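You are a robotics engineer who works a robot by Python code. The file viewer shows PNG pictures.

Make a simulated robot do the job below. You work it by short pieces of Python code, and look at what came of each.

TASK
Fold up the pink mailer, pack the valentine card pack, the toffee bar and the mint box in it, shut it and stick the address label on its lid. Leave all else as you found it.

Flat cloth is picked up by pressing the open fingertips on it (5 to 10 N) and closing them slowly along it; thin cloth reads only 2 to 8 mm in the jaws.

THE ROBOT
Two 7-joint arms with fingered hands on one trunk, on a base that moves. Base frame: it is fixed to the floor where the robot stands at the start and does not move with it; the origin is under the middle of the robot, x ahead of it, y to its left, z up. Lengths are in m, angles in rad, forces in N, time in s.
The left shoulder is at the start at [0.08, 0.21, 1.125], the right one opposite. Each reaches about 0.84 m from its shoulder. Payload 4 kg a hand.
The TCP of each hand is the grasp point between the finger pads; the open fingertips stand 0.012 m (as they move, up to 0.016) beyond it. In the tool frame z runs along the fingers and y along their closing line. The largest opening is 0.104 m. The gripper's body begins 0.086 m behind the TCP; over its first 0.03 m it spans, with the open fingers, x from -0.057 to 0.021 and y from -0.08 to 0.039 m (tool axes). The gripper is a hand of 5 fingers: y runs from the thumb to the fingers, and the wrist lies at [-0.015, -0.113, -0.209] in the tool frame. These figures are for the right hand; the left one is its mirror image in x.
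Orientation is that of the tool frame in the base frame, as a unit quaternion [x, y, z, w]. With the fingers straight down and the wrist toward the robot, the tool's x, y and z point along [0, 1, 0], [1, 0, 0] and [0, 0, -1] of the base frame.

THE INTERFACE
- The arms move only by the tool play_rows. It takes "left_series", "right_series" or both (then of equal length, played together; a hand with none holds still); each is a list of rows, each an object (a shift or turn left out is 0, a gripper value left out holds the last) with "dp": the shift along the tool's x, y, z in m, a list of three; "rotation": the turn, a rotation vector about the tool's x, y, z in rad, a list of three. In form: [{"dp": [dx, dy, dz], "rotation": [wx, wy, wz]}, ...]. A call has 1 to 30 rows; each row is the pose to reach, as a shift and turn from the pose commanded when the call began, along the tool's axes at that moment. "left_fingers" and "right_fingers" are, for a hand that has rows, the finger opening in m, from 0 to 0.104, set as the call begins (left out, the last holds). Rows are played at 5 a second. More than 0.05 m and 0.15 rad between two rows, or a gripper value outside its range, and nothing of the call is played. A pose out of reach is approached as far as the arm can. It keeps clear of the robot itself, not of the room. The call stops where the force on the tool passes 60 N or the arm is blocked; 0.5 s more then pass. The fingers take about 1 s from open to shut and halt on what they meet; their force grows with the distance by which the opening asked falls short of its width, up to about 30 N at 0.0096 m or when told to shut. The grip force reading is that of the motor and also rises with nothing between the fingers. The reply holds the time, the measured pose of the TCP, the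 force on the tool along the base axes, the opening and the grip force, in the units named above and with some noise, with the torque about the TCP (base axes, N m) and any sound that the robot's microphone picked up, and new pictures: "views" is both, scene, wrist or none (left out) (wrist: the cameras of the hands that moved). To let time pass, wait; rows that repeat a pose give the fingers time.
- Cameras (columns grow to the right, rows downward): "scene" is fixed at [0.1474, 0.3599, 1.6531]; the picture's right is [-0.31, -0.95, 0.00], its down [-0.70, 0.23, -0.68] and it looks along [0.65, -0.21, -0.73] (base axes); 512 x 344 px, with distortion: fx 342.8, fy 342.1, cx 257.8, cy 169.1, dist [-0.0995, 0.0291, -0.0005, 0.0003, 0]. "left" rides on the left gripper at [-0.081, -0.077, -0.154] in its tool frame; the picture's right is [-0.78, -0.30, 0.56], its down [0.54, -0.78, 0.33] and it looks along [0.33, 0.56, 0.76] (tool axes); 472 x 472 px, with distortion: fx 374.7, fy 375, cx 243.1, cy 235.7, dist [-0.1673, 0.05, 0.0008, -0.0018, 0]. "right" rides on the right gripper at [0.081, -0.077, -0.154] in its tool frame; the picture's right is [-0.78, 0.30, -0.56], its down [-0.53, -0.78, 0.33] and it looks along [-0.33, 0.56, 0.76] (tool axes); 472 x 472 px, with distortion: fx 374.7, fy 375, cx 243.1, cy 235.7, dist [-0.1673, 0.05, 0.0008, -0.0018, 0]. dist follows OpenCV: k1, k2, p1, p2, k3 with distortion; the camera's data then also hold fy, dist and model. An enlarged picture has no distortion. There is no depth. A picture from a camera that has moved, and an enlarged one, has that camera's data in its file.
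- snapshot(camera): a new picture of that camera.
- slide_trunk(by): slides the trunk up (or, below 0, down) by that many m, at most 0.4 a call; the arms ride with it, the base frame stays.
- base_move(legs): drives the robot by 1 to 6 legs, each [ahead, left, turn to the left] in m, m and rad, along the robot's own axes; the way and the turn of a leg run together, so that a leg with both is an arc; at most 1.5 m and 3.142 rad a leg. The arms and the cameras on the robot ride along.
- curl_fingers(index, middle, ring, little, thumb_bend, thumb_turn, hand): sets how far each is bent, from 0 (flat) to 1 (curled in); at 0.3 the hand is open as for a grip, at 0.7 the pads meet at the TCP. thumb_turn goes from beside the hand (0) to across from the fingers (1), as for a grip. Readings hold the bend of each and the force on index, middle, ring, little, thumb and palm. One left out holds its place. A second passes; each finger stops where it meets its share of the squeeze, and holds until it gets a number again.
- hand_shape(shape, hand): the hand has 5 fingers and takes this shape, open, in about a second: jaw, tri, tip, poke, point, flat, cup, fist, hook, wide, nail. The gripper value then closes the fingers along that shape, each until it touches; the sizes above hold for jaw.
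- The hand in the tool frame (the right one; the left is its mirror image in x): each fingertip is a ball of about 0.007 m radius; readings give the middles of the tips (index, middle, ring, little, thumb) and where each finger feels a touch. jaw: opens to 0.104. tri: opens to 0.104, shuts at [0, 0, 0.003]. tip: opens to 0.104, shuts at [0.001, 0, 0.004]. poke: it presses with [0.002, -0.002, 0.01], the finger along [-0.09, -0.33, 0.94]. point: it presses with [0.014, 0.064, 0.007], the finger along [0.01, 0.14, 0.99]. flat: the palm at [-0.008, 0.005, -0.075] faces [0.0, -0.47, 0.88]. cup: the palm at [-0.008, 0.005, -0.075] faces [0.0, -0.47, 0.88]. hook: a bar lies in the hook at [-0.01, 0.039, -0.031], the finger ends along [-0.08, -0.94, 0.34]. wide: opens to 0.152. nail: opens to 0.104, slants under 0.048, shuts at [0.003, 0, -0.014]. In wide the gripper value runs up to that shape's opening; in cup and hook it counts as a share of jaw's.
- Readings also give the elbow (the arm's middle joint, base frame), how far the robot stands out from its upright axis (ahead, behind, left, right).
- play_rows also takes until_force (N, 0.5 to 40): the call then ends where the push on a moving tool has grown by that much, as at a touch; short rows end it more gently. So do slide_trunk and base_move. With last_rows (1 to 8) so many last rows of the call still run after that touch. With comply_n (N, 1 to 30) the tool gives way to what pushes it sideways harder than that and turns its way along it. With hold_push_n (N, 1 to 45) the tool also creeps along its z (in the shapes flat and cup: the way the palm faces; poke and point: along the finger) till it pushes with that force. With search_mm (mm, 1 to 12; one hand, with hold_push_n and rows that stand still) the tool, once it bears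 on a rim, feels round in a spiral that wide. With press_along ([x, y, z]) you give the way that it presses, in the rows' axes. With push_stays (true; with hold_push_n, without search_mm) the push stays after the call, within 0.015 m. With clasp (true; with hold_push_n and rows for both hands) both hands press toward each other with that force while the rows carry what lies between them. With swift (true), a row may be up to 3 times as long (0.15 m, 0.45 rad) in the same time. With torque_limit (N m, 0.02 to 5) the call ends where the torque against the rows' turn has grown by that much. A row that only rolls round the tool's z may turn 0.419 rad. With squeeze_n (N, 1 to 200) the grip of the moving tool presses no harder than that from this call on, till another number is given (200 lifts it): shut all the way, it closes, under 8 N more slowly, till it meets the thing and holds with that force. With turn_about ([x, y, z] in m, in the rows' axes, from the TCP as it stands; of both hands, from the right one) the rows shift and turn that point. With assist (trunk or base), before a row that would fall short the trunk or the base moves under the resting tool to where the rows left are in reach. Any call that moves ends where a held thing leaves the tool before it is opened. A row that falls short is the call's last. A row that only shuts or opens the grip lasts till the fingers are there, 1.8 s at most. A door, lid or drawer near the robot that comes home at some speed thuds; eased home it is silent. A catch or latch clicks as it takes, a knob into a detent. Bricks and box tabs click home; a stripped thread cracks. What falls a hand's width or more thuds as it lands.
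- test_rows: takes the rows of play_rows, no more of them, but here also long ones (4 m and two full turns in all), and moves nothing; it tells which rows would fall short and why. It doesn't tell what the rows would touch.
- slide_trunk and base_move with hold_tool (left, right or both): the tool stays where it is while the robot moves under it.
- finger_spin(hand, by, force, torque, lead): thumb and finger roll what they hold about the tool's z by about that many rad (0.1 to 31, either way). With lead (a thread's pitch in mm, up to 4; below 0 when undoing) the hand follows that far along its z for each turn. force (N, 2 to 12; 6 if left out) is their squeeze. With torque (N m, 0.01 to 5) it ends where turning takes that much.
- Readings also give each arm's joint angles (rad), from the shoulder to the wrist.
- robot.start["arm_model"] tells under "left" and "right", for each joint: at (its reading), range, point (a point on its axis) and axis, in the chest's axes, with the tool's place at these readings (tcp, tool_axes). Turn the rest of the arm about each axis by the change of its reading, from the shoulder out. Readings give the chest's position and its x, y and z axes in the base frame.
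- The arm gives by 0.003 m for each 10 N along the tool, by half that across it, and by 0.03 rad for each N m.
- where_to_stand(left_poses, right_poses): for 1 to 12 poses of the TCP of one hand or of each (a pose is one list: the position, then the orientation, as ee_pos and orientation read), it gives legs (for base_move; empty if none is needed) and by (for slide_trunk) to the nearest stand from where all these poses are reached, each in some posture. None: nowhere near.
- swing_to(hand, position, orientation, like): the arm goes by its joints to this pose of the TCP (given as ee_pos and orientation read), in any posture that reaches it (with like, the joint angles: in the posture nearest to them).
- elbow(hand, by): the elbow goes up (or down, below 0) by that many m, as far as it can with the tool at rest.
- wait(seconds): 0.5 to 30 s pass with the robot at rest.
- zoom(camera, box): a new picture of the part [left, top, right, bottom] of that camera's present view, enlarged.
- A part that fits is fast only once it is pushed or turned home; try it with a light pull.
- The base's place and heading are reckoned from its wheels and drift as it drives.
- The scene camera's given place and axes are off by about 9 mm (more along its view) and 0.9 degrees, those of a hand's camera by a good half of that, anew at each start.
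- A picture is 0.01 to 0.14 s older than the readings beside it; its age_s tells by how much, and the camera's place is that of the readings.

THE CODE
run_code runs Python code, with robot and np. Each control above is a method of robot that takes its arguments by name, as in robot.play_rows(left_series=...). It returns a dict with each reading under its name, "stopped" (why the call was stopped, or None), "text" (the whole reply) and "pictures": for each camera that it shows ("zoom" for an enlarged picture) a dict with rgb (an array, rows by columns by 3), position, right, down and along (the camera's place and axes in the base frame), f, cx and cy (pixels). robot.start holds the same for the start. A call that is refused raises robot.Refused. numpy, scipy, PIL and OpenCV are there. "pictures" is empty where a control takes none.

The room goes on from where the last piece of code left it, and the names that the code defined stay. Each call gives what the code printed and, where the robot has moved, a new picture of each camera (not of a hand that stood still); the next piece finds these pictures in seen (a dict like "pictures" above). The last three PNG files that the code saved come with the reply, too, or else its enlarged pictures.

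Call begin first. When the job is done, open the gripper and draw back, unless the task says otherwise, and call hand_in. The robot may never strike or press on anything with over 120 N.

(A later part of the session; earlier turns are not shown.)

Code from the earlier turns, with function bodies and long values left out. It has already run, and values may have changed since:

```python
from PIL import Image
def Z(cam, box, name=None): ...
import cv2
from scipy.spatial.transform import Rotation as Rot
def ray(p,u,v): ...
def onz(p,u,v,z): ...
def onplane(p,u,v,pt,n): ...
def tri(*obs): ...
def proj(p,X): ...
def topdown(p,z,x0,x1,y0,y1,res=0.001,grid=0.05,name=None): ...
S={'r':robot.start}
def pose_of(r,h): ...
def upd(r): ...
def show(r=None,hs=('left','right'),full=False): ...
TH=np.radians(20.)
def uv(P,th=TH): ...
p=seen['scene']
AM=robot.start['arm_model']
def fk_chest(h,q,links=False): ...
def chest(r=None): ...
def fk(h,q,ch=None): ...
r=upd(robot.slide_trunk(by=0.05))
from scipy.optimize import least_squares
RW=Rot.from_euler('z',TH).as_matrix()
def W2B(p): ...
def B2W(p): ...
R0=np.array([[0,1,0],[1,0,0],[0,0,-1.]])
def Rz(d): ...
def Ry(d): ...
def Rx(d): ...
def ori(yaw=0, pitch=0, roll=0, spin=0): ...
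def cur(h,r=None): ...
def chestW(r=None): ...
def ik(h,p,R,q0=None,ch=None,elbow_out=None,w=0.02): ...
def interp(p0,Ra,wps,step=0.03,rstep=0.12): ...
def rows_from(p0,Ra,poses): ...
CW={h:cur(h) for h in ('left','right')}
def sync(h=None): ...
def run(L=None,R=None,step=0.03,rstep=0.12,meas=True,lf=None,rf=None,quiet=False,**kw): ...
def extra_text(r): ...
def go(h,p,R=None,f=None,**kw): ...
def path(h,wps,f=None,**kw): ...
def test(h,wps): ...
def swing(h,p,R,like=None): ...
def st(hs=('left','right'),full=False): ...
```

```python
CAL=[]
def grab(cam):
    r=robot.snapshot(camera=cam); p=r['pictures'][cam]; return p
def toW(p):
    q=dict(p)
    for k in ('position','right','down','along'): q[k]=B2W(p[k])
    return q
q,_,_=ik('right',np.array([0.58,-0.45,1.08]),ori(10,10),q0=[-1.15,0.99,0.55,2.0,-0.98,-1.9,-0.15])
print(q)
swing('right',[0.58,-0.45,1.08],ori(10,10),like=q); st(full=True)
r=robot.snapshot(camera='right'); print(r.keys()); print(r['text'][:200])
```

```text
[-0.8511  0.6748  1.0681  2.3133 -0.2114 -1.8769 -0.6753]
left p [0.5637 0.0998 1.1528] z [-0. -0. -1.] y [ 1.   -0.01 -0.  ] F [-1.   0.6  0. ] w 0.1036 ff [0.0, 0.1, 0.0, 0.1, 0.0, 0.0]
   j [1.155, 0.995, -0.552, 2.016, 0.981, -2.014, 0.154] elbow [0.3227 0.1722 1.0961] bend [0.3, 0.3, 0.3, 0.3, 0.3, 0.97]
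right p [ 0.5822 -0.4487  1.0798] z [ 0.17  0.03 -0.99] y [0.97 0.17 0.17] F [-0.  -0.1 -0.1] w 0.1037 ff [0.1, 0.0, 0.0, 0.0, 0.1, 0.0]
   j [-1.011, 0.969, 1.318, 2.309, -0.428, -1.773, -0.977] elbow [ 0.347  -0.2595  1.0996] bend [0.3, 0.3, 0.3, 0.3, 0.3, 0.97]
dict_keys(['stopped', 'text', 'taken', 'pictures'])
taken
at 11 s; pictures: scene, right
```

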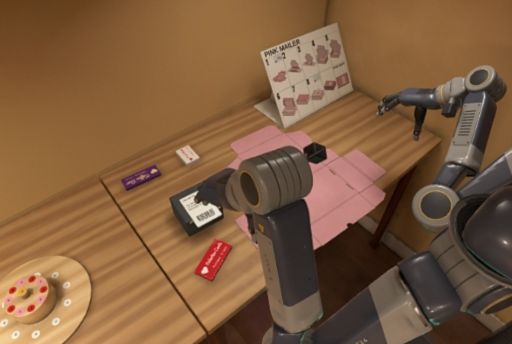

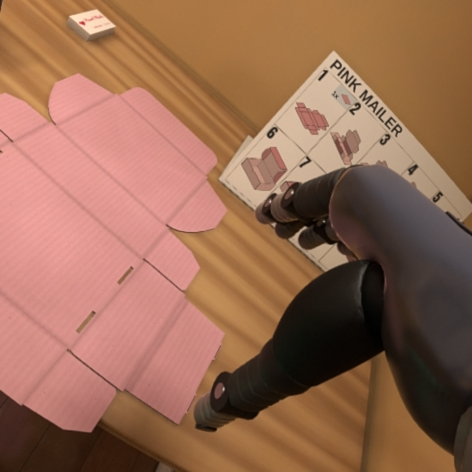

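```python
def iks(h,p,R,ch=None,n=9,pr=True):
    ch=ch or chestW(); out=[]; rg=np.array(AM[h]['range'])
    for q1 in np.linspace(-1.2,1.6,n):
        q0=np.array([q1,0.9,-0.8*q1,1.9,0.6*q1,-1.5,0.0])
        q,e1,e2=ik(h,np.array(p,float),R,q0,ch,w=0.05)
        if e1<0.002 and e2<0.01:
            pts=fk(h,q,ch)[2]; m=np.minimum(q-rg[:,0],rg[:,1]-q).min()
            out.append((q,pts[3],m))
            if pr: print(q.round(2),'elbow',pts[3].round(2),'margin',round(m,2))
    return out
_=iks('right',[0.58,-0.45,1.08],ori(10,10)); print()
_=iks('right',[0.65,-0.38,0.82],ori(0,0)); print()
_=iks('right',[0.65,-0.38,0.82],ori(60,0))
```

```text
[-0.87  0.7   1.1   2.31 -0.24 -1.87 -0.71] elbow [ 0.34 -0.32  1.04] margin 0.14
[-0.7   0.55  0.87  2.31 -0.09 -1.9  -0.51] elbow [ 0.33 -0.37  1.01] margin 0.11
[-0.41  0.43  0.54  2.31  0.04 -1.9  -0.33] elbow [ 0.33 -0.42  0.99] margin 0.1
[-0.09  0.38  0.19  2.31  0.15 -1.89 -0.18] elbow [ 0.33 -0.46  0.99] margin 0.12
[ 0.24  0.38 -0.17  2.31  0.24 -1.87 -0.06] elbow [ 0.32 -0.5   0.99] margin 0.14
[ 0.57  0.43 -0.54  2.31  0.34 -1.83  0.08] elbow [ 0.32 -0.54  0.99] margin 0.18
[ 0.87  0.55 -0.88  2.31  0.46 -1.75  0.25] elbow [ 0.32 -0.59  1.01] margin 0.25
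[ 1.05  0.72 -1.12  2.31  0.57 -1.66  0.43] elbow [ 0.31 -0.65  1.04] margin 0.25
[ 1.13  0.86 -1.24  2.31  0.65 -1.57  0.55] elbow [ 0.31 -0.68  1.07] margin 0.25

[-1.26  0.28  1.23  1.56 -0.28 -1.01  0.01] elbow [ 0.24 -0.39  0.98] margin 0.61
[-0.92  0.17  0.76  1.56 -0.22 -1.04  0.17] elbow [ 0.24 -0.44  0.98] margin 0.95
[-0.6   0.14  0.38  1.56 -0.19 -1.06  0.23] elbow [ 0.25 -0.45  0.97] margin 0.95
[-0.28  0.13  0.03  1.56 -0.17 -1.06  0.28] elbow [ 0.25 -0.47  0.97] margin 0.94
[ 0.03  0.13 -0.32  1.56 -0.15 -1.07  0.33] elbow [ 0.25 -0.48  0.97] margin 0.94
[ 0.33  0.16 -0.67  1.56 -0.13 -1.08  0.38] elbow [ 0.26 -0.49  0.98] margin 0.93
[ 0.62  0.22 -1.04  1.56 -0.09 -1.09  0.48] elbow [ 0.27 -0.52  0.98] margin 0.92
[ 0.8   0.34 -1.34  1.56 -0.03 -1.09  0.62] elbow [ 0.28 -0.55  0.99] margin 0.91
[ 0.84  0.44 -1.48  1.56  0.02 -1.09  0.74] elbow [ 0.3  -0.58  1.  ] margin 0.91

[-0.71  0.53  1.14  1.33  0.16 -1.49 -1.45] elbow [ 0.33 -0.37  1.01] margin 0.52
[-0.57  0.43  0.86  1.33  0.31 -1.46 -1.34] elbow [ 0.32 -0.4   1.  ] margin 0.55
[-0.34  0.36  0.51  1.33  0.43 -1.42 -1.23] elbow [ 0.31 -0.43  0.99] margin 0.59
[-0.07  0.33  0.14  1.33  0.54 -1.37 -1.15] elbow [ 0.31 -0.46  0.98] margin 0.63
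[ 0.21  0.33 -0.24  1.33  0.64 -1.32 -1.07] elbow [ 0.31 -0.49  0.98] margin 0.68
[ 0.48  0.38 -0.63  1.33  0.75 -1.26 -0.99] elbow [ 0.31 -0.53  0.99] margin 0.75
[ 0.7   0.47 -0.99  1.33  0.88 -1.16 -0.89] elbow [ 0.32 -0.57  1.  ] margin 0.84
[ 0.81  0.58 -1.25  1.33  1.   -1.06 -0.81] elbow [ 0.33 -0.6   1.02] margin 0.95
[ 0.85  0.68 -1.42  1.33  1.1  -0.97 -0.75] elbow [ 0.34 -0.63  1.04] margin 1.02
at 11 s; pictures: none, as the robot has not moved
```

```python
swing('right',[0.58,-0.45,1.08],ori(10,10),like=[0.87,0.55,-0.88,2.31,0.46,-1.75,0.25]); st('right',True)
upd(robot.hand_shape(shape='fist',hand='right')); upd(robot.hand_shape(shape='fist',hand='left'))
def calshot(h):
    upd(robot.wait(seconds=0.5)); p=toW(grab(h)); CAL.append((h,p)); return p
for P,o in [([0.52,-0.42,1.08],ori(10,5)),([0.55,-0.35,1.0],ori(30,0)),([0.68,-0.5,1.02],ori(70,5)),([0.5,-0.3,0.98],ori(0,20)),([0.6,-0.45,1.0],ori(45,25,-10)),([0.55,-0.55,1.08],ori(30,10))]:
    go('right',P,o,step=0.045,rstep=0.14); calshot('right'); st('right')
for P,o in [([0.56,0.0,1.08],ori(-10,5)),([0.55,-0.15,1.0],ori(-30,0)),([0.68,-0.02,1.04],ori(-70,5)),([0.5,-0.2,0.98],ori(0,20)),([0.6,-0.1,1.0],ori(-45,25,10)),([0.5,0.15,1.08],ori(-30,10))]:
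    go('left',P,o,step=0.045,rstep=0.14); calshot('left'); st('left')
def mosaic(ims,nc,name,sz=None):
    ims=[np.array(Image.fromarray(i).resize(sz,Image.LANCZOS)) if sz else i for i in ims]
    h=max(i.shape[0] for i in ims); w=max(i.shape[1] for i in ims)
    ims=[np.pad(i,((0,h-i.shape[0]),(0,w-i.shape[1]),(0,0))) for i in ims]
    while len(ims)%nc: ims.append(np.zeros_like(ims[0]))
    Image.fromarray(np.vstack([np.hstack(ims[i:i+nc]) for i in range(0,len(ims),nc)])).save(name)
mosaic([p['rgb'] for h,p in CAL[:6]],3,'a.png'); mosaic([p['rgb'] for h,p in CAL[6:]],3,'b.png')
```

```text
right p [ 0.5823 -0.4496  1.0793] z [ 0.17  0.03 -0.98] y [0.97 0.17 0.17] F [-0.5  1.   0. ] w 0.1037 ff [0.1, 0.1, 0.1, 0.0, 0.0, 0.0]
   j [1.185, 1.026, -1.358, 2.313, 0.705, -1.456, 0.689] elbow [ 0.305  -0.7158  1.1141] bend [0.3, 0.3, 0.3, 0.3, 0.3, 0.97]
right joints allow a turn about the tool's z of: [0.349, -4.189]
right p [ 0.5196 -0.4197  1.0807] z [ 0.08  0.01 -1.  ] y [0.98 0.17 0.08] F [0.6 0.3 0. ] w 0.0002 ff [0.0, 0.0, 0.0, 0.0, 0.1, 0.0]
right joints allow a turn about the tool's z of: [0.873, -3.84]
right p [ 0.5521 -0.35    0.9992] z [ 0.  0. -1.] y [0.87 0.5  0.  ] F [ 0.4 -0.6  0.8] w 0.0002 ff [0.0, 0.0, 0.0, 0.0, 0.0, 0.0]
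right joints allow a turn about the tool's z of: [3.665, -2.094]
right p [ 0.676  -0.501   1.0197] z [ 0.03  0.08 -1.  ] y [0.34 0.94 0.09] F [-0.2  0.6 -0.1] w 0.0002 ff [0.1, 0.0, 0.1, 0.0, 0.1, 0.1]
right joints allow a turn about the tool's z of: [2.793, -5.411]
right p [ 0.5014 -0.2949  0.9811] z [ 0.34 -0.   -0.94] y [ 0.94 -0.    0.34] F [-0.1  0.4  1. ] w 0.0002 ff [0.0, 0.0, 0.0, 0.0, 0.1, 0.0]
right joints allow a turn about the tool's z of: [2.094, -0.524]
right p [ 0.5986 -0.4514  1.0023] z [ 0.41  0.17 -0.89] y [0.64 0.64 0.42] F [-0.5  0.3 -0.2] w 0.0002 ff [0.0, 0.1, 0.0, 0.1, 0.0, 0.1]
right joints allow a turn about the tool's z of: [1.222, -3.316]
right p [ 0.549  -0.551   1.0813] z [ 0.15  0.09 -0.98] y [0.85 0.49 0.18] F [ 0.7 -0.2 -0.2] w 0.0002 ff [0.1, 0.1, 0.1, 0.0, 0.1, 0.1]
left joints allow a turn about the tool's z of: [3.665, -0.698]
left p [ 0.5601 -0.0012  1.0822] z [ 0.08 -0.01 -1.  ] y [ 0.98 -0.17  0.08] F [0.1 0.4 0. ] w 0.0 ff [0.1, 0.0, 0.0, 0.0, 0.0, 0.0]
left joints allow a turn about the tool's z of: [3.84, -0.873]
left p [ 0.545  -0.1498  0.9996] z [-0.  0. -1.] y [ 0.86 -0.5  -0.  ] F [ 0.5  0.8 -0.4] w 0.0 ff [0.0, 0.0, 0.1, 0.0, 0.0, 0.1]
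left joints allow a turn about the tool's z of: [2.094, -3.84]
left p [ 0.6829 -0.0211  1.0396] z [ 0.03 -0.09 -1.  ] y [ 0.34 -0.94  0.09] F [ 0.1 -0.7  0.3] w 0.0 ff [0.1, 0.0, 0.0, 0.0, 0.1, 0.0]
left joints allow a turn about the tool's z of: [1.745, -2.967]
left p [ 0.5005 -0.1988  0.979 ] z [ 0.35  0.   -0.94] y [0.94 0.   0.35] F [ 1.  -0.6 -0.7] w 0.0 ff [0.1, 0.0, 0.0, 0.1, 0.0, 0.1]
left joints allow a turn about the tool's z of: [0.524, -2.618]
left p [ 0.6007 -0.0982  0.9998] z [ 0.42 -0.17 -0.89] y [ 0.64 -0.64  0.42] F [0.2 0.3 0.6] w 0.0 ff [0.0, 0.1, 0.0, 0.0, 0.0, 0.0]
left joints allow a turn about the tool's z of: [2.618, -1.571]
left p [0.4986 0.1501 1.0789] z [ 0.15 -0.09 -0.98] y [ 0.85 -0.49  0.18] F [-0.5 -0.1  0. ] w 0.0 ff [0.1, 0.1, 0.1, 0.1, 0.0, 0.0]
at 53 s; pictures: scene, right, left, a.png, b.png
```

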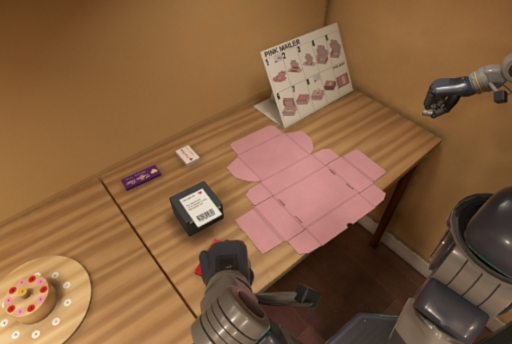

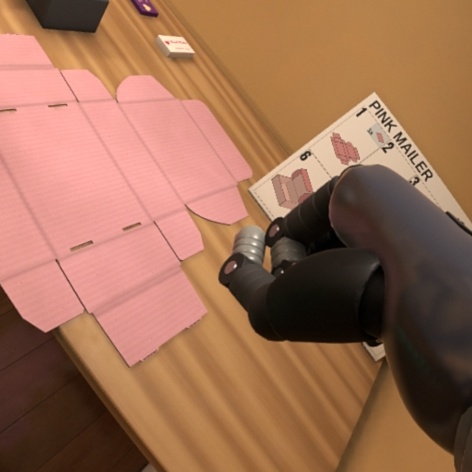

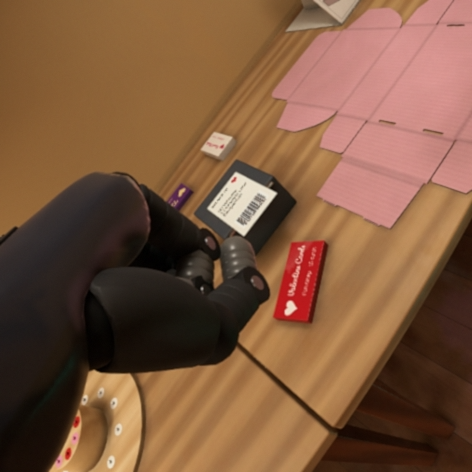

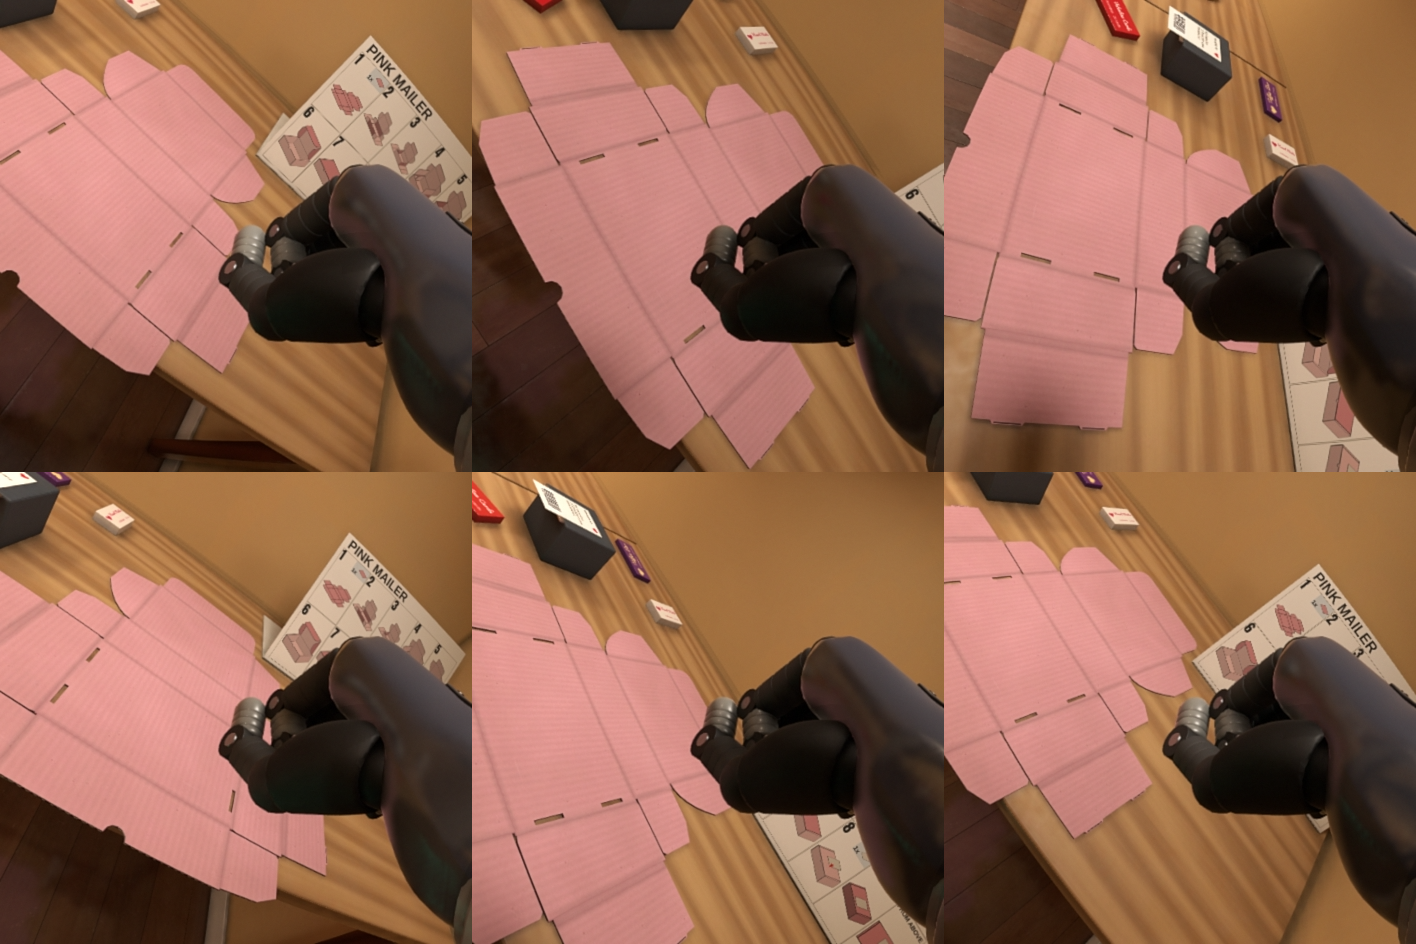

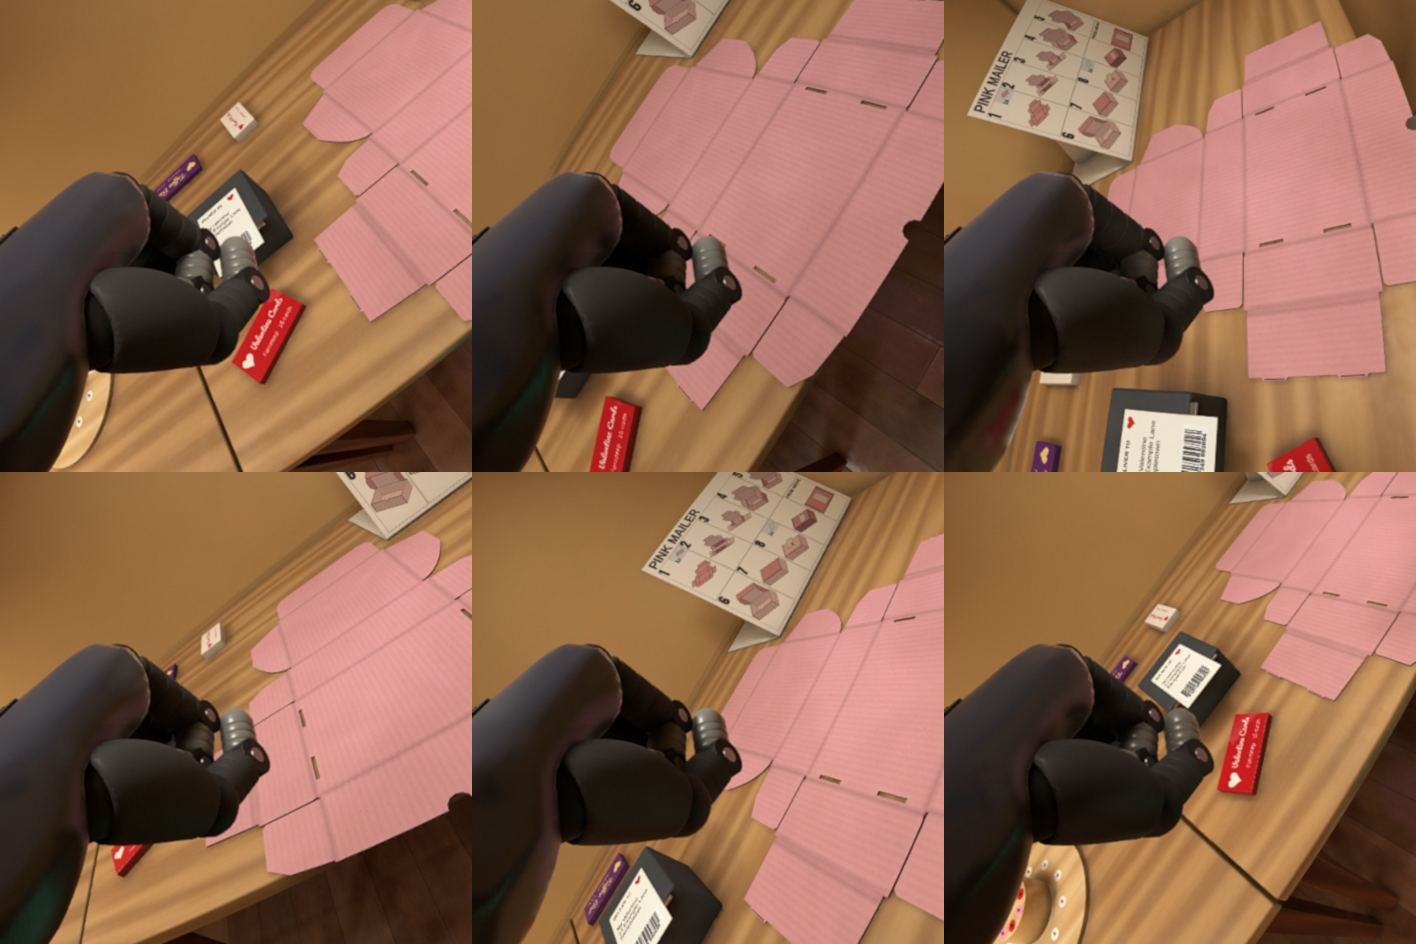

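```python
zs=toW(Z('scene',[215,115,395,260]))
CAL.append(('scene',zs))
ims=[topdown(p,0.775,0.5,1.12,-0.6,0.02,res=0.0015,grid=0.1) for h,p in CAL]
mosaic(ims[:12],4,'a.png')
_=topdown(zs,0.775,0.5,1.12,-0.6,0.02,res=0.0006,grid=0.05,name='b.png')
```

```text
at 53 s; pictures: a.png, b.png
```

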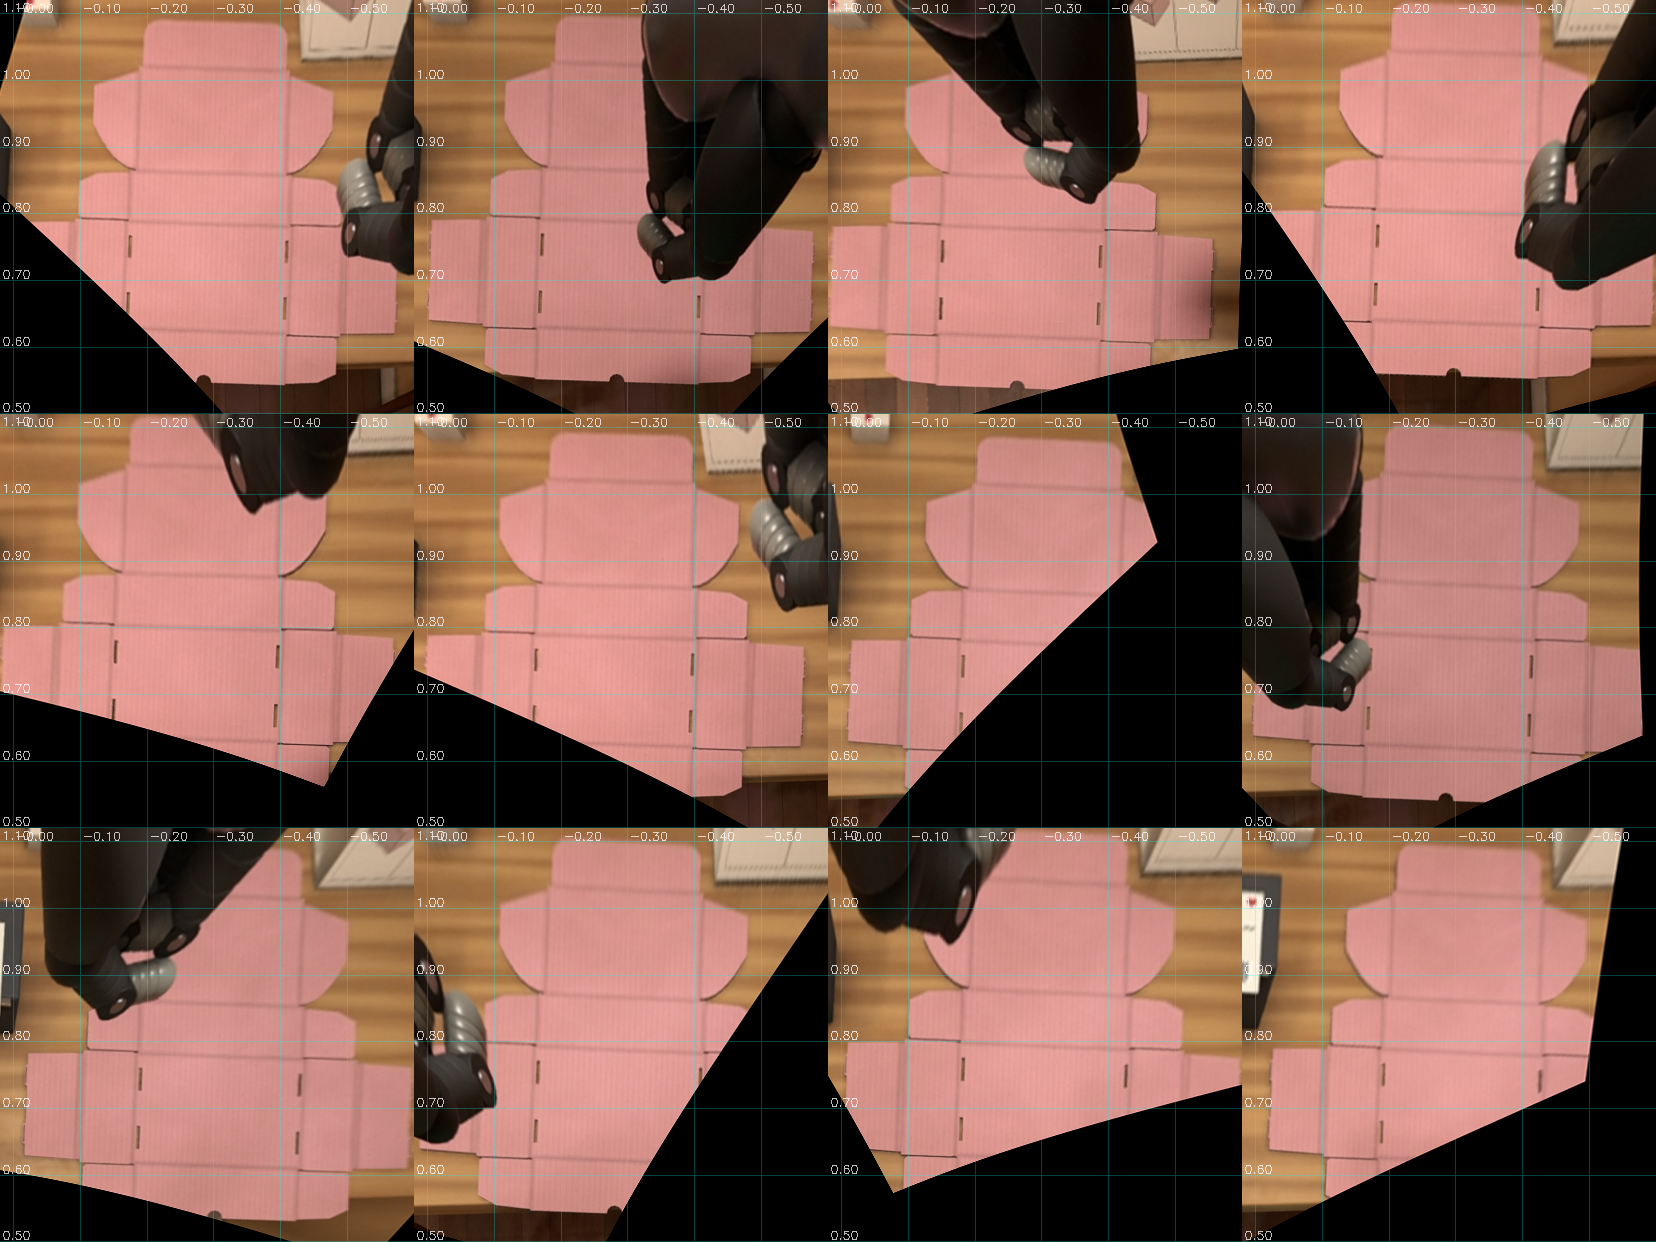

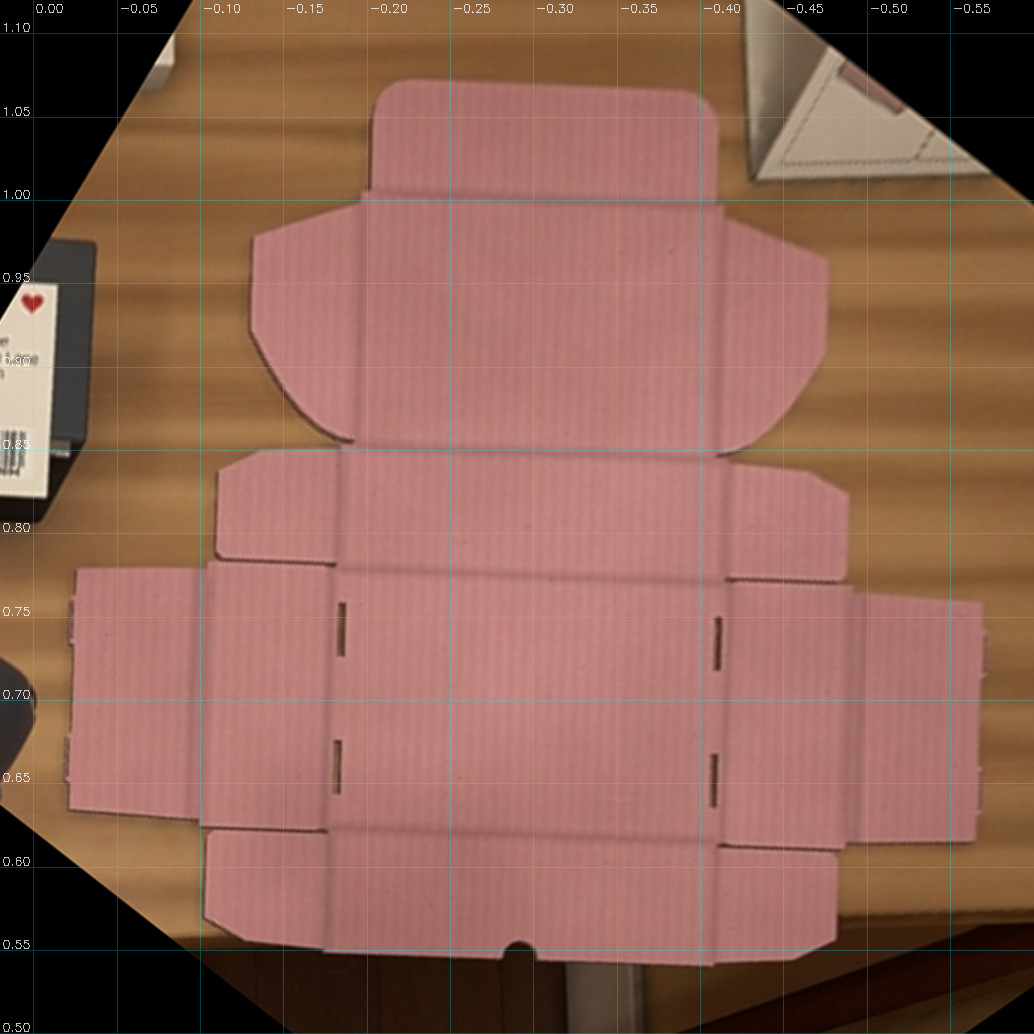

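```python
def px2uv(c,r,res=0.0006): return (1.12-r*res, 0.02-c*res)
LM={'sLB':(342,629),'sLF':(337,767),'sRB':(718,643),'sRF':(714,780),'bLF':(327,831),'bLB':(336,564),'bRB':(726,579),'bRF':(719,845),
'iLB':(77,569),'iLF':(69,809),'iRB':(982,603),'iRF':(976,841),'notch':(519,945),'eLB':(217,559),'eLF':(205,828),'eRB':(849,583),'eRF':(839,850),
'lidL':(354,441),'lidR':(718,455),'dL':(254,236),'dR':(829,259),'tL':(368,197),'tR':(721,208),'efL':(204,916),'efR':(837,939),'ebL':(217,471),'ebR':(849,494),'tuL':(385,88),'tuR':(708,98)}
LM={k:px2uv(*v) for k,v in LM.items()}
def patch(p,u,v,z,half,res=0.0006):
    n=int(round(half/res)); a=np.arange(n,-n-1,-1)*res
    U,V=np.meshgrid(u+a,v+a,indexing='ij'); P=np.stack([U.ravel(),V.ravel(),np.full(U.size,z)],1)
    q=proj(p,P).reshape(U.shape+(2,)).astype(np.float32)
    return cv2.remap(np.ascontiguousarray(p['rgb']),q[...,0],q[...,1],cv2.INTER_CUBIC)
def feat(im):
    f=im.astype(np.float32); f=cv2.GaussianBlur(f,(0,0),1.0); return f
def match(p,ref,u,v,z,u2,v2,z2,half=0.022,srch=0.03,res=0.0006):
    T=feat(patch(ref,u,v,z,half,res)); I=feat(patch(p,u2,v2,z2,half+srch,res))
    m=cv2.matchTemplate(I,T,cv2.TM_CCOEFF_NORMED); _,s,_,(c,r)=cv2.minMaxLoc(m)
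    n=(m.shape[0]-1)/2
    if r in (0,m.shape[0]-1) or c in (0,m.shape[1]-1): return None,0
    dr=0.5*(m[r-1,c]-m[r+1,c])/(m[r-1,c]-2*m[r,c]+m[r+1,c]); dc=0.5*(m[r,c-1]-m[r,c+1])/(m[r,c-1]-2*m[r,c]+m[r,c+1])
    return proj(p,[u2-(r+dr-n)*res,v2-(c+dc-n)*res,z2])[0],s
OBS=[]
for i,(h,p) in enumerate(CAL):
    row=[]
    for k,(u,v) in LM.items():
        px,s=match(p,zs,u,v,0.775,u,v,0.775)
        if s>0.85: OBS.append((i,k,px)); row.append(k)
    print(i,h,len(row))
def corr(p,d):
    q=dict(p); A=np.stack([p['right'],p['down'],p['along']],1)
    q['position']=p['position']+A@d[:3]; A=A@Rot.from_rotvec(d[3:6]).as_matrix()
    q['right'],q['down'],q['along']=A.T; return q
keys=list(LM); cams=['left','right','scene']
def ba(OBS,per=True):
    n=len(CAL)
    def unpack(x): return x[:18].reshape(3,6), x[18:18+3*len(keys)].reshape(-1,3), x[18+3*len(keys):].reshape(n,6)
    def f(x):
        D,X,E=unpack(x); out=[]
        for i,(h,p) in enumerate(CAL):
            ob=[o for o in OBS if o[0]==i]
            if not ob: continue
            q=corr(corr(p,D[cams.index(h)]),E[i])
            e=proj(q,X[[keys.index(o[1]) for o in ob]])-np.array([o[2] for o in ob])
            out.append((e/(0.5 if h!='scene' else 0.7)).ravel())
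        out.append((D[:2,:3]/0.004).ravel()); out.append((D[:2,3:]/0.007).ravel()); out.append(D[2,:3]/0.015); out.append(D[2,3:]/0.015)
        out.append((E[:,:3]/0.001).ravel()); out.append((E[:,3:]/0.002).ravel())
        out.append(((X-X0)/0.1).ravel())
        return np.concatenate(out)
    X0=np.array([[*LM[k],0.775] for k in keys])
    s=least_squares(f,np.r_[np.zeros(18),X0.ravel(),np.zeros(6*n)],loss='soft_l1',x_scale=0.01)
    return unpack(s.x),f(s.x)
(D,X,E),res=ba(OBS)
print(D); print(np.abs(res[:2*len(OBS)]).mean(), np.abs(res[:2*len(OBS)]).max()); print(E)
for k,x in zip(keys,X): print(k,x,sum(o[1]==k for o in OBS))
```

```text
0 right 20
1 right 19
2 right 9
3 right 12
4 right 6
5 right 23
6 left 11
7 left 17
8 left 22
9 left 14
10 left 14
11 left 17
12 scene 29
[[ 0.0018 -0.0041  0.0028  0.0049  0.0043 -0.0048]
 [-0.0024  0.0009 -0.0094  0.0011  0.0003  0.0058]
 [-0.0045  0.0001 -0.0052  0.0061  0.0108 -0.0016]]
0.47826393136718465 71.26458745275855
[[-0.0001 -0.0004  0.0005  0.     -0.0002 -0.0009]
 [-0.      0.0004  0.0001 -0.      0.0002  0.0003]
 [ 0.0004  0.0001 -0.0002  0.0001  0.0006 -0.0002]
 [-0.0006  0.0005  0.0005 -0.0004 -0.0008  0.0001]
 [ 0.0002 -0.0002 -0.0016  0.      0.0004  0.0004]
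 [-0.     -0.0003 -0.0001  0.0004 -0.0002  0.0007]
 [-0.0003  0.0008 -0.0003 -0.0004 -0.0003  0.0002]
 [ 0.0004  0.     -0.      0.0002 -0.0003 -0.001 ]
 [-0.0001 -0.0001  0.      0.0006  0.0009  0.0011]
 [-0.0002 -0.001   0.0006 -0.0005 -0.0026 -0.0014]
 [ 0.0004  0.0004 -0.0001 -0.0005  0.0007 -0.0002]
 [-0.0002 -0.0005 -0.      0.001   0.001   0.0007]
 [-0.      0.     -0.      0.0001  0.0002 -0.    ]]
sLB [ 0.7273 -0.1804  0.8052] 10
sLF [ 0.6469 -0.177   0.8052] 8
sRB [ 0.7194 -0.4026  0.8046] 9
sRF [ 0.6387 -0.3997  0.8049] 9
bLF [ 0.6092 -0.171   0.8045] 6
bLB [ 0.7657 -0.1773  0.8045] 10
bRB [ 0.7571 -0.4082  0.804 ] 9
bRF [ 0.6005 -0.4031  0.8041] 9
iLB [ 0.7623 -0.0247  0.8051] 7
iLF [ 0.6338 -0.0293  0.7776] 1
iRB [ 0.7429 -0.5596  0.8044] 6
iRF [ 0.6026 -0.555   0.8046] 5
notch [ 0.5423 -0.284   0.8044] 8
eLB [ 0.7681 -0.107   0.8051] 9
eLF [ 0.6111 -0.0993  0.8046] 8
eRB [ 0.7545 -0.4806  0.8043] 7
eRF [ 0.5975 -0.4738  0.8045] 7
lidL [ 0.8381 -0.1883  0.8043] 9
lidR [ 0.8301 -0.4035  0.8044] 8
dL [ 0.9567 -0.1297  0.8054] 7
dR [ 0.9441 -0.469   0.8054] 7
tL [ 0.9798 -0.197   0.8053] 8
tR [ 0.9743 -0.4056  0.8048] 8
efL [ 0.5603 -0.0984  0.8019] 4
efR [ 0.5454 -0.4721  0.8046] 7
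ebL [ 0.8192 -0.1071  0.8054] 8
ebR [ 0.807  -0.4808  0.8045] 6
tuL [ 1.0433 -0.207   0.8053] 6
tuR [ 1.0387 -0.398   0.8051] 7
at 53 s; pictures: none, as the robot has not moved
```

```python
DC={c:D[i] for i,c in enumerate(cams)}
zsc=corr(zs,DC['scene'])
LM={k:tuple(onz(zsc,*proj(zs,[u,v,0.775])[0],0.8045)[:2]) for k,(u,v) in LM.items()}
OBS=[]
for i,(h,p) in enumerate(CAL):
    pc=corr(p,DC[h])
    for k,(u,v) in LM.items():
        px,s=match(pc,zsc,u,v,0.8045,u,v,0.8045,half=0.015,srch=0.005)
        if s>0.88: OBS.append((i,k,px))
print(len(OBS))
(D,X,E),res=ba(OBS); DC={c:D[i] for i,c in enumerate(cams)}
print(D); print(np.abs(res[:2*len(OBS)]).mean(), np.abs(res[:2*len(OBS)]).max())
for k,x in zip(keys,X): print(k,x,sum(o[1]==k for o in OBS))
def C(cam,p): return corr(toW(p),DC[cam])
def snap(cam): return C(cam,grab(cam))
def ZC(cam,box,name=None): return C(cam,Z(cam,box,name))
zsc=corr(zs,DC['scene'])
_=topdown(zsc,0.8045,0.5,1.12,-0.6,0.02,res=0.0006,grid=0.05,name='b.png')
```

```text
254
[[ 0.002  -0.004   0.0028  0.0043  0.0045 -0.005 ]
 [-0.0029  0.0017 -0.0088  0.0016  0.0009  0.0053]
 [-0.0031  0.0005 -0.0066  0.0063  0.0094 -0.0015]]
0.1978358014598884 5.06623099593412
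sLB [ 0.7272 -0.1806  0.8041] 12
sLF [ 0.6465 -0.1772  0.8041] 9
sRB [ 0.7194 -0.4031  0.8038] 9
sRF [ 0.6387 -0.4002  0.804 ] 9
bLF [ 0.6094 -0.1713  0.8035] 8
bLB [ 0.7661 -0.1775  0.8034] 12
bRB [ 0.7576 -0.4087  0.8031] 9
bRF [ 0.6008 -0.4035  0.8032] 9
iLB [ 0.7627 -0.0245  0.8041] 9
iLF [ 0.6222 -0.0192  0.804 ] 7
iRB [ 0.7433 -0.5598  0.8039] 7
iRF [ 0.6028 -0.5558  0.8038] 5
notch [ 0.5425 -0.2844  0.8034] 8
eLB [ 0.7686 -0.1072  0.804 ] 11
eLF [ 0.611  -0.0994  0.8038] 9
eRB [ 0.7549 -0.4812  0.8035] 7
eRF [ 0.5976 -0.4744  0.8035] 8
lidL [ 0.8387 -0.1887  0.8032] 12
lidR [ 0.831  -0.4042  0.803 ] 9
dL [ 0.9576 -0.1297  0.8042] 10
dR [ 0.9461 -0.4708  0.8033] 9
tL [ 0.9813 -0.1971  0.8038] 10
tR [ 0.9756 -0.4065  0.8035] 10
efL [ 0.5596 -0.0981  0.8034] 4
efR [ 0.5453 -0.4726  0.8038] 7
ebL [ 0.8198 -0.1072  0.8041] 10
ebR [ 0.8073 -0.4815  0.8038] 7
tuL [ 1.0449 -0.2074  0.804 ] 10
tuR [ 1.0407 -0.399   0.8037] 8
at 53 s; pictures: b.png
```

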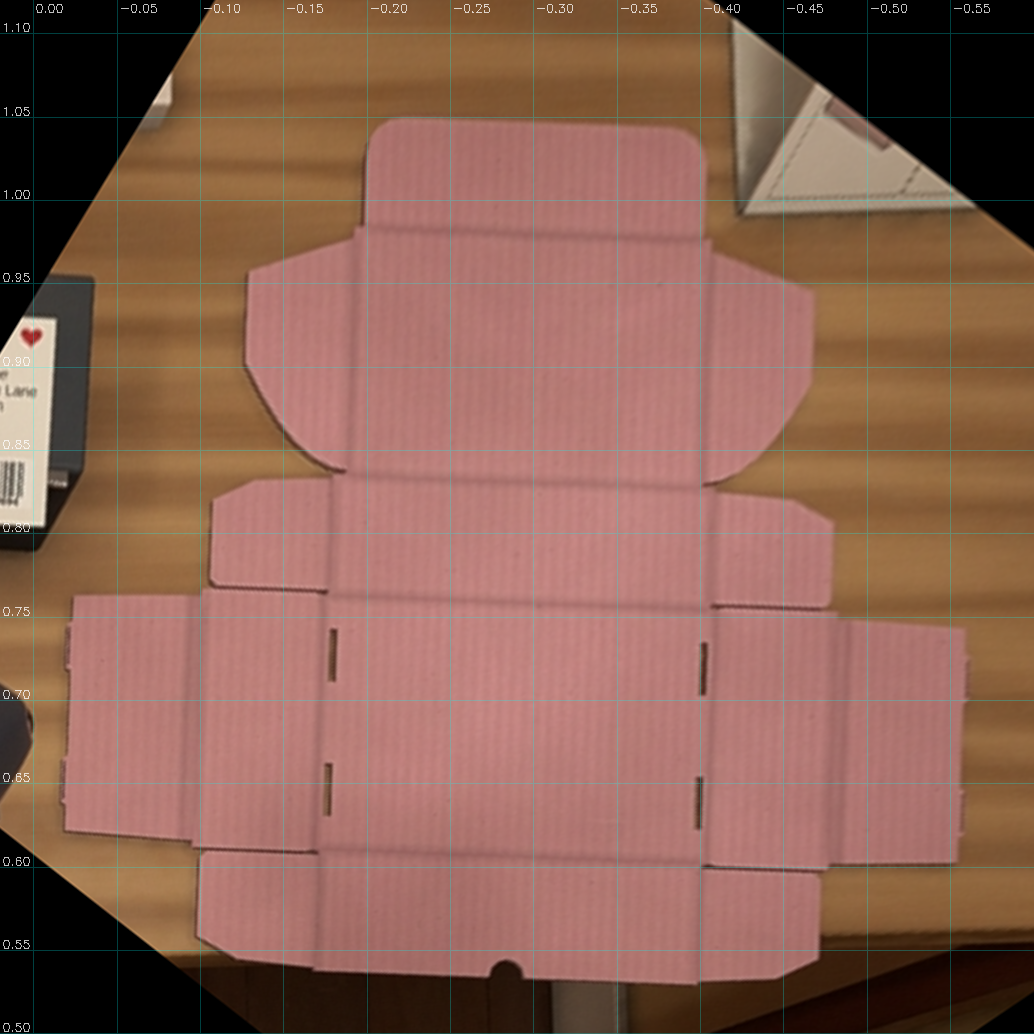

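```python
FT={}
for b in [0,0.1,0.2,0.3,0.4,0.5,0.6,0.7,0.8,0.9,1.0]:
    r=upd(robot.curl_fingers(hand='right',index=b,middle=b,ring=b,little=b,thumb_bend=0,thumb_turn=0))
    FT[b]=np.array(r['right_fingertips']); print(b,r['right_bend'],FT[b].round(3).tolist())
upd(robot.curl_fingers(hand='right',index=0,middle=0,ring=0,little=0))
TT={}
for t in [0,0.5,1]:
    for b in [0,0.3,0.7,1.0]:
        r=upd(robot.curl_fingers(hand='right',thumb_bend=b,thumb_turn=t)); TT[(t,b)]=np.array(r['right_fingertips'][4]); print(t,b,r['right_bend'][4:],TT[(t,b)])
for s in ['point','poke','nail','tip','hook','flat']:
    r=upd(robot.hand_shape(hand='right',shape=s)); print(s,r['right_bend'],np.array(r['right_fingertips']).round(3).tolist())
```

```text
0 [0.82, 0.79, 0.8, 0.82, 0.01, 0.54] [[0.008, 0.004, -0.029], [-0.01, 0.006, -0.023], [-0.025, 0.0, -0.029], [-0.037, -0.001, -0.039], [0.069, -0.073, -0.029]]
0.1 [0.48, 0.36, 0.43, 0.53, 0.1, 0.09] [[0.008, 0.041, -0.007], [-0.01, 0.054, -0.003], [-0.028, 0.046, -0.007], [-0.053, 0.032, -0.021], [0.105, -0.048, -0.075]]
0.2 [0.36, 0.2, 0.25, 0.37, 0.0, 0.04] [[0.006, 0.053, 0.001], [-0.011, 0.075, 0.0], [-0.029, 0.068, -0.004], [-0.044, 0.052, -0.019], [0.106, -0.046, -0.09]]
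0.3 [0.31, 0.3, 0.3, 0.3, 0.0, 0.04] [[0.006, 0.058, 0.003], [-0.011, 0.058, 0.004], [-0.028, 0.06, 0.0], [-0.046, 0.057, -0.019], [0.106, -0.046, -0.09]]
0.4 [0.35, 0.4, 0.4, 0.4, 0.0, 0.04] [[0.006, 0.052, 0.004], [-0.011, 0.046, 0.004], [-0.028, 0.048, 0.001], [-0.046, 0.047, -0.014], [0.106, -0.046, -0.09]]
0.5 [0.5, 0.5, 0.5, 0.42, 0.0, 0.04] [[0.006, 0.033, 0.004], [-0.011, 0.032, 0.004], [-0.028, 0.034, 0.001], [-0.046, 0.044, -0.013], [0.106, -0.046, -0.09]]
0.6 [0.6, 0.6, 0.6, 0.46, 0.0, 0.04] [[0.006, 0.021, 0.004], [-0.012, 0.02, 0.004], [-0.028, 0.021, -0.0], [-0.049, 0.039, -0.011], [0.106, -0.046, -0.09]]
0.7 [0.69, 0.7, 0.7, 0.55, 0.0, 0.04] [[0.006, 0.007, 0.004], [-0.012, 0.007, 0.004], [-0.028, 0.007, 0.0], [-0.051, 0.023, -0.009], [0.106, -0.046, -0.09]]
0.8 [0.76, 0.8, 0.8, 0.62, 0.0, 0.04] [[0.006, -0.007, -0.005], [-0.01, -0.01, -0.016], [-0.025, -0.011, -0.019], [-0.047, 0.015, -0.009], [0.106, -0.046, -0.09]]
0.9 [0.85, 0.9, 0.9, 0.69, 0.0, 0.04] [[0.004, -0.017, -0.027], [-0.009, -0.014, -0.039], [-0.024, -0.018, -0.043], [-0.041, 0.008, -0.009], [0.106, -0.046, -0.09]]
1.0 [0.95, 1.0, 1.0, 0.76, 0.0, 0.04] [[0.004, -0.012, -0.048], [-0.009, -0.007, -0.058], [-0.025, -0.01, -0.062], [-0.042, -0.008, -0.017], [0.106, -0.046, -0.09]]
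0 0 [0.0, 0.04] [ 0.1064 -0.0457 -0.0902]
0 0.3 [0.34, 0.02] [ 0.1077 -0.0288 -0.08  ]
0 0.7 [0.34, 0.16] [ 0.0925  0.014  -0.0611]
0 1.0 [1.0, 0.24] [ 0.0478  0.0402 -0.0489]
0.5 0 [0.01, 0.4] [ 0.0769 -0.0697 -0.0352]
0.5 0.3 [0.31, 0.51] [ 0.0718 -0.0565 -0.0212]
0.5 0.7 [0.32, 0.48] [ 0.0629 -0.0171 -0.0096]
0.5 1.0 [1.0, 0.25] [ 0.0363  0.034  -0.0338]
1 0 [0.15, 0.51] [ 0.0677 -0.0695 -0.0239]
1 0.3 [0.32, 0.97] [ 0.0045 -0.0595  0.0014]
1 0.7 [0.32, 1.0] [-0.0005 -0.0163  0.0055]
1 1.0 [0.81, 0.82] [ 0.0049  0.0201 -0.0069]
point [0.28, 0.98, 0.98, 0.96, 0.95, 0.59] [[0.013, 0.064, -0.001], [-0.01, -0.008, -0.055], [-0.025, -0.01, -0.06], [-0.036, -0.011, -0.06], [0.018, 0.034, -0.028]]
poke [0.67, 0.9, 0.93, 0.93, 1.0, 0.97] [[0.002, 0.007, 0.005], [-0.01, -0.002, -0.042], [-0.025, -0.006, -0.052], [-0.037, -0.009, -0.058], [0.008, 0.0, -0.04]]
nail [0.31, 0.93, 0.95, 0.96, 0.34, 0.98] [[0.002, 0.057, 0.003], [-0.009, -0.005, -0.047], [-0.025, -0.007, -0.055], [-0.038, -0.009, -0.062], [0.0, -0.057, 0.002]]
tip [0.31, 0.93, 0.95, 0.96, 0.3, 0.97] [[-0.0, 0.056, 0.003], [-0.009, -0.005, -0.047], [-0.025, -0.007, -0.055], [-0.038, -0.009, -0.062], [-0.0, -0.058, 0.001]]
hook [0.59, 0.51, 0.54, 0.63, 0.75, 0.18] [[0.008, 0.033, -0.017], [-0.011, 0.038, -0.01], [-0.028, 0.034, -0.013], [-0.047, 0.025, -0.029], [0.05, 0.049, -0.041]]
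flat [0.02, 0.03, 0.04, 0.06, 0.32, 0.06] [[0.012, 0.094, -0.023], [-0.01, 0.102, -0.016], [-0.033, 0.093, -0.021], [-0.054, 0.073, -0.033], [0.041, 0.056, -0.048]]
at 90 s; pictures: scene, right
```

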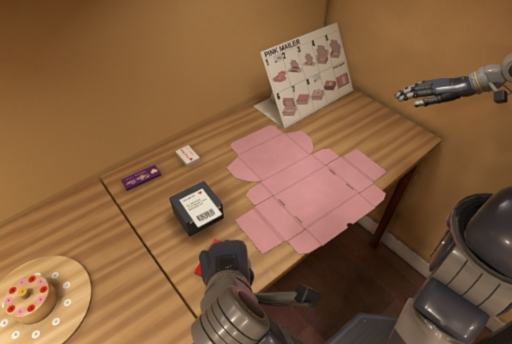

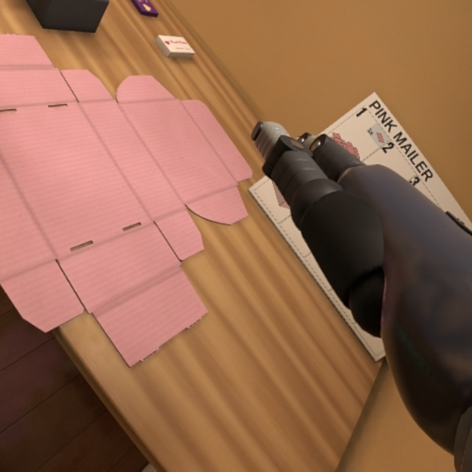

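```python
Pp=np.array([0.62,-0.3,1.08]); camp=zsc['position']
x=(camp-Pp)/np.linalg.norm(camp-Pp); y=np.cross(x,[0,0,1]); y/=np.linalg.norm(y); z=np.cross(x,y)
Rp=np.stack([x,y,z],1); print(Rp)
print(test('right',[(Pp,Rp)]))
go('right',Pp,Rp,step=0.04)
def profile(p,h,axes=(1,2),off=0.0,rng=((-0.16,0.14),(-0.25,0.04)),res=0.0006,grid=0.02):
    P,R=cur(h); a=np.arange(rng[0][0],rng[0][1],res); b=np.arange(rng[1][0],rng[1][1],res)
    B,A=np.meshgrid(b,a,indexing='ij'); o=3-sum(axes)
    X=P+A.reshape(-1,1)*R[:,axes[0]]+B.reshape(-1,1)*R[:,axes[1]]+off*R[:,o]
    q=proj(p,X).reshape(A.shape+(2,)).astype(np.float32)
    im=cv2.remap(np.ascontiguousarray(p['rgb']),q[...,0],q[...,1],cv2.INTER_CUBIC); im=np.clip(im*1.5,0,255).astype(np.uint8); ov=im.copy()
    for g in np.arange(np.ceil(a[0]/grid)*grid,a[-1],grid):
        c=int(round((g-a[0])/res)); cv2.line(ov,(c,0),(c,im.shape[0]),(0,255,255),1); cv2.putText(im,'%d'%round(g*100),(c+2,12),0,0.4,(255,255,255),1)
    for g in np.arange(np.ceil(b[0]/grid)*grid,b[-1],grid):
        c=int(round((g-b[0])/res)); cv2.line(ov,(0,c),(im.shape[1],c),(0,255,255),1); cv2.putText(im,'%d'%round(g*100),(2,c-2),0,0.4,(255,255,255),1)
    im=cv2.addWeighted(im,0.8,ov,0.2,0)
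    for t in S['r'][h+'_fingertips']:
        c=proj(p,P+R@np.array(t))[0]; X=onplane(p,*c,P+off*R[:,o],R[:,o]); l=R.T@(X-P)
        cv2.circle(im,(int((l[axes[0]]-a[0])/res),int((l[axes[1]]-b[0])/res)),2,(255,0,0),-1)
    return im
sc=snap('scene')
def zbox(p,X,m=5):
    q=proj(p,X); return [max(0,q[:,0].min()-m),max(0,q[:,1].min()-m),min(p['rgb'].shape[1],q[:,0].max()+m),min(p['rgb'].shape[0],q[:,1].max()+m)]
bx=zbox(sc,[Pp+Rp@np.array([0,a,b]) for a in (-0.16,0.14) for b in (-0.25,0.04)],0); print(bx)
ims=[]
def shape(h,s,w=1.0):
    upd(robot.hand_shape(hand=h,shape=s)); 
    if w: upd(robot.wait(seconds=w))
    return S['r']
def curl(h,w=1.0,**k):
    upd(robot.curl_fingers(hand=h,**k))
    if w: upd(robot.wait(seconds=w))
    return S['r']
def shot(tag):
    r=S['r']; print(tag,r['right_bend'],np.array(r['right_fingertips']).round(3).tolist()); ims.append(profile(ZC('scene',bx),'right'))
shape('right','flat'); shot('flat')
shape('right','jaw'); shot('jaw')
go('right',Pp,Rp,f=0.0); upd(robot.wait(seconds=1)); shot('jaw shut')
shape('right','point',2); shot('point')
curl('right',index=0); shot('index0')
shape('right','nail',2); go('right',Pp,Rp,f=0.02); upd(robot.wait(seconds=1)); shot('nail')
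mosaic(ims,3,'a.png')
```

```text
[[-0.399   0.8547 -0.3321]
 [ 0.657   0.5191  0.5467]
 [ 0.6397 -0.     -0.7687]]
every row is in reach
right fingertips at the last pose, as now bent (base frame): [[0.751, -0.001, 1.101], [0.765, -0.003, 1.081], [0.774, -0.022, 1.071], [0.782, -0.054, 1.067], [0.721, -0.027, 1.138]]
right joints allow a turn about the tool's z of: [2.793, -1.92]
[np.float64(294.4845794886006), np.float64(31.692637406689443), np.float64(442.8645764065934), np.float64(170.43783102521678)]
flat [0.01, 0.0, 0.01, 0.01, 0.32, 0.0] [[0.012, 0.096, -0.025], [-0.01, 0.106, -0.02], [-0.033, 0.095, -0.02], [-0.055, 0.075, -0.036], [0.041, 0.056, -0.048]]
jaw [0.31, 0.3, 0.3, 0.3, 0.3, 0.97] [[0.006, 0.058, 0.003], [-0.011, 0.059, 0.004], [-0.028, 0.06, 0.0], [-0.044, 0.057, -0.018], [-0.0, -0.059, 0.002]]
right joints allow a turn about the tool's z of: [2.967, -1.92]
jaw shut [0.55, 0.52, 0.52, 0.52, 0.52, 1.0] [[0.006, 0.026, 0.004], [-0.012, 0.031, 0.004], [-0.028, 0.031, 0.001], [-0.043, 0.034, -0.012], [0.0, -0.03, 0.004]]
point [0.29, 1.0, 1.0, 1.0, 0.99, 0.87] [[0.014, 0.063, -0.001], [-0.01, -0.006, -0.059], [-0.025, -0.008, -0.063], [-0.037, -0.01, -0.067], [0.017, 0.03, -0.027]]
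index0 [0.01, 1.0, 1.0, 1.0, 0.99, 0.87] [[0.012, 0.096, -0.025], [-0.01, -0.006, -0.059], [-0.025, -0.008, -0.063], [-0.037, -0.01, -0.067], [0.017, 0.03, -0.027]]
right joints allow a turn about the tool's z of: [2.967, -1.92]
nail [0.73, 0.93, 0.95, 0.96, 0.5, 1.0] [[0.003, 0.015, -0.015], [-0.01, -0.004, -0.048], [-0.026, -0.006, -0.057], [-0.036, -0.008, -0.062], [0.003, -0.018, -0.016]]
at 109 s; pictures: scene, right, a.png
```

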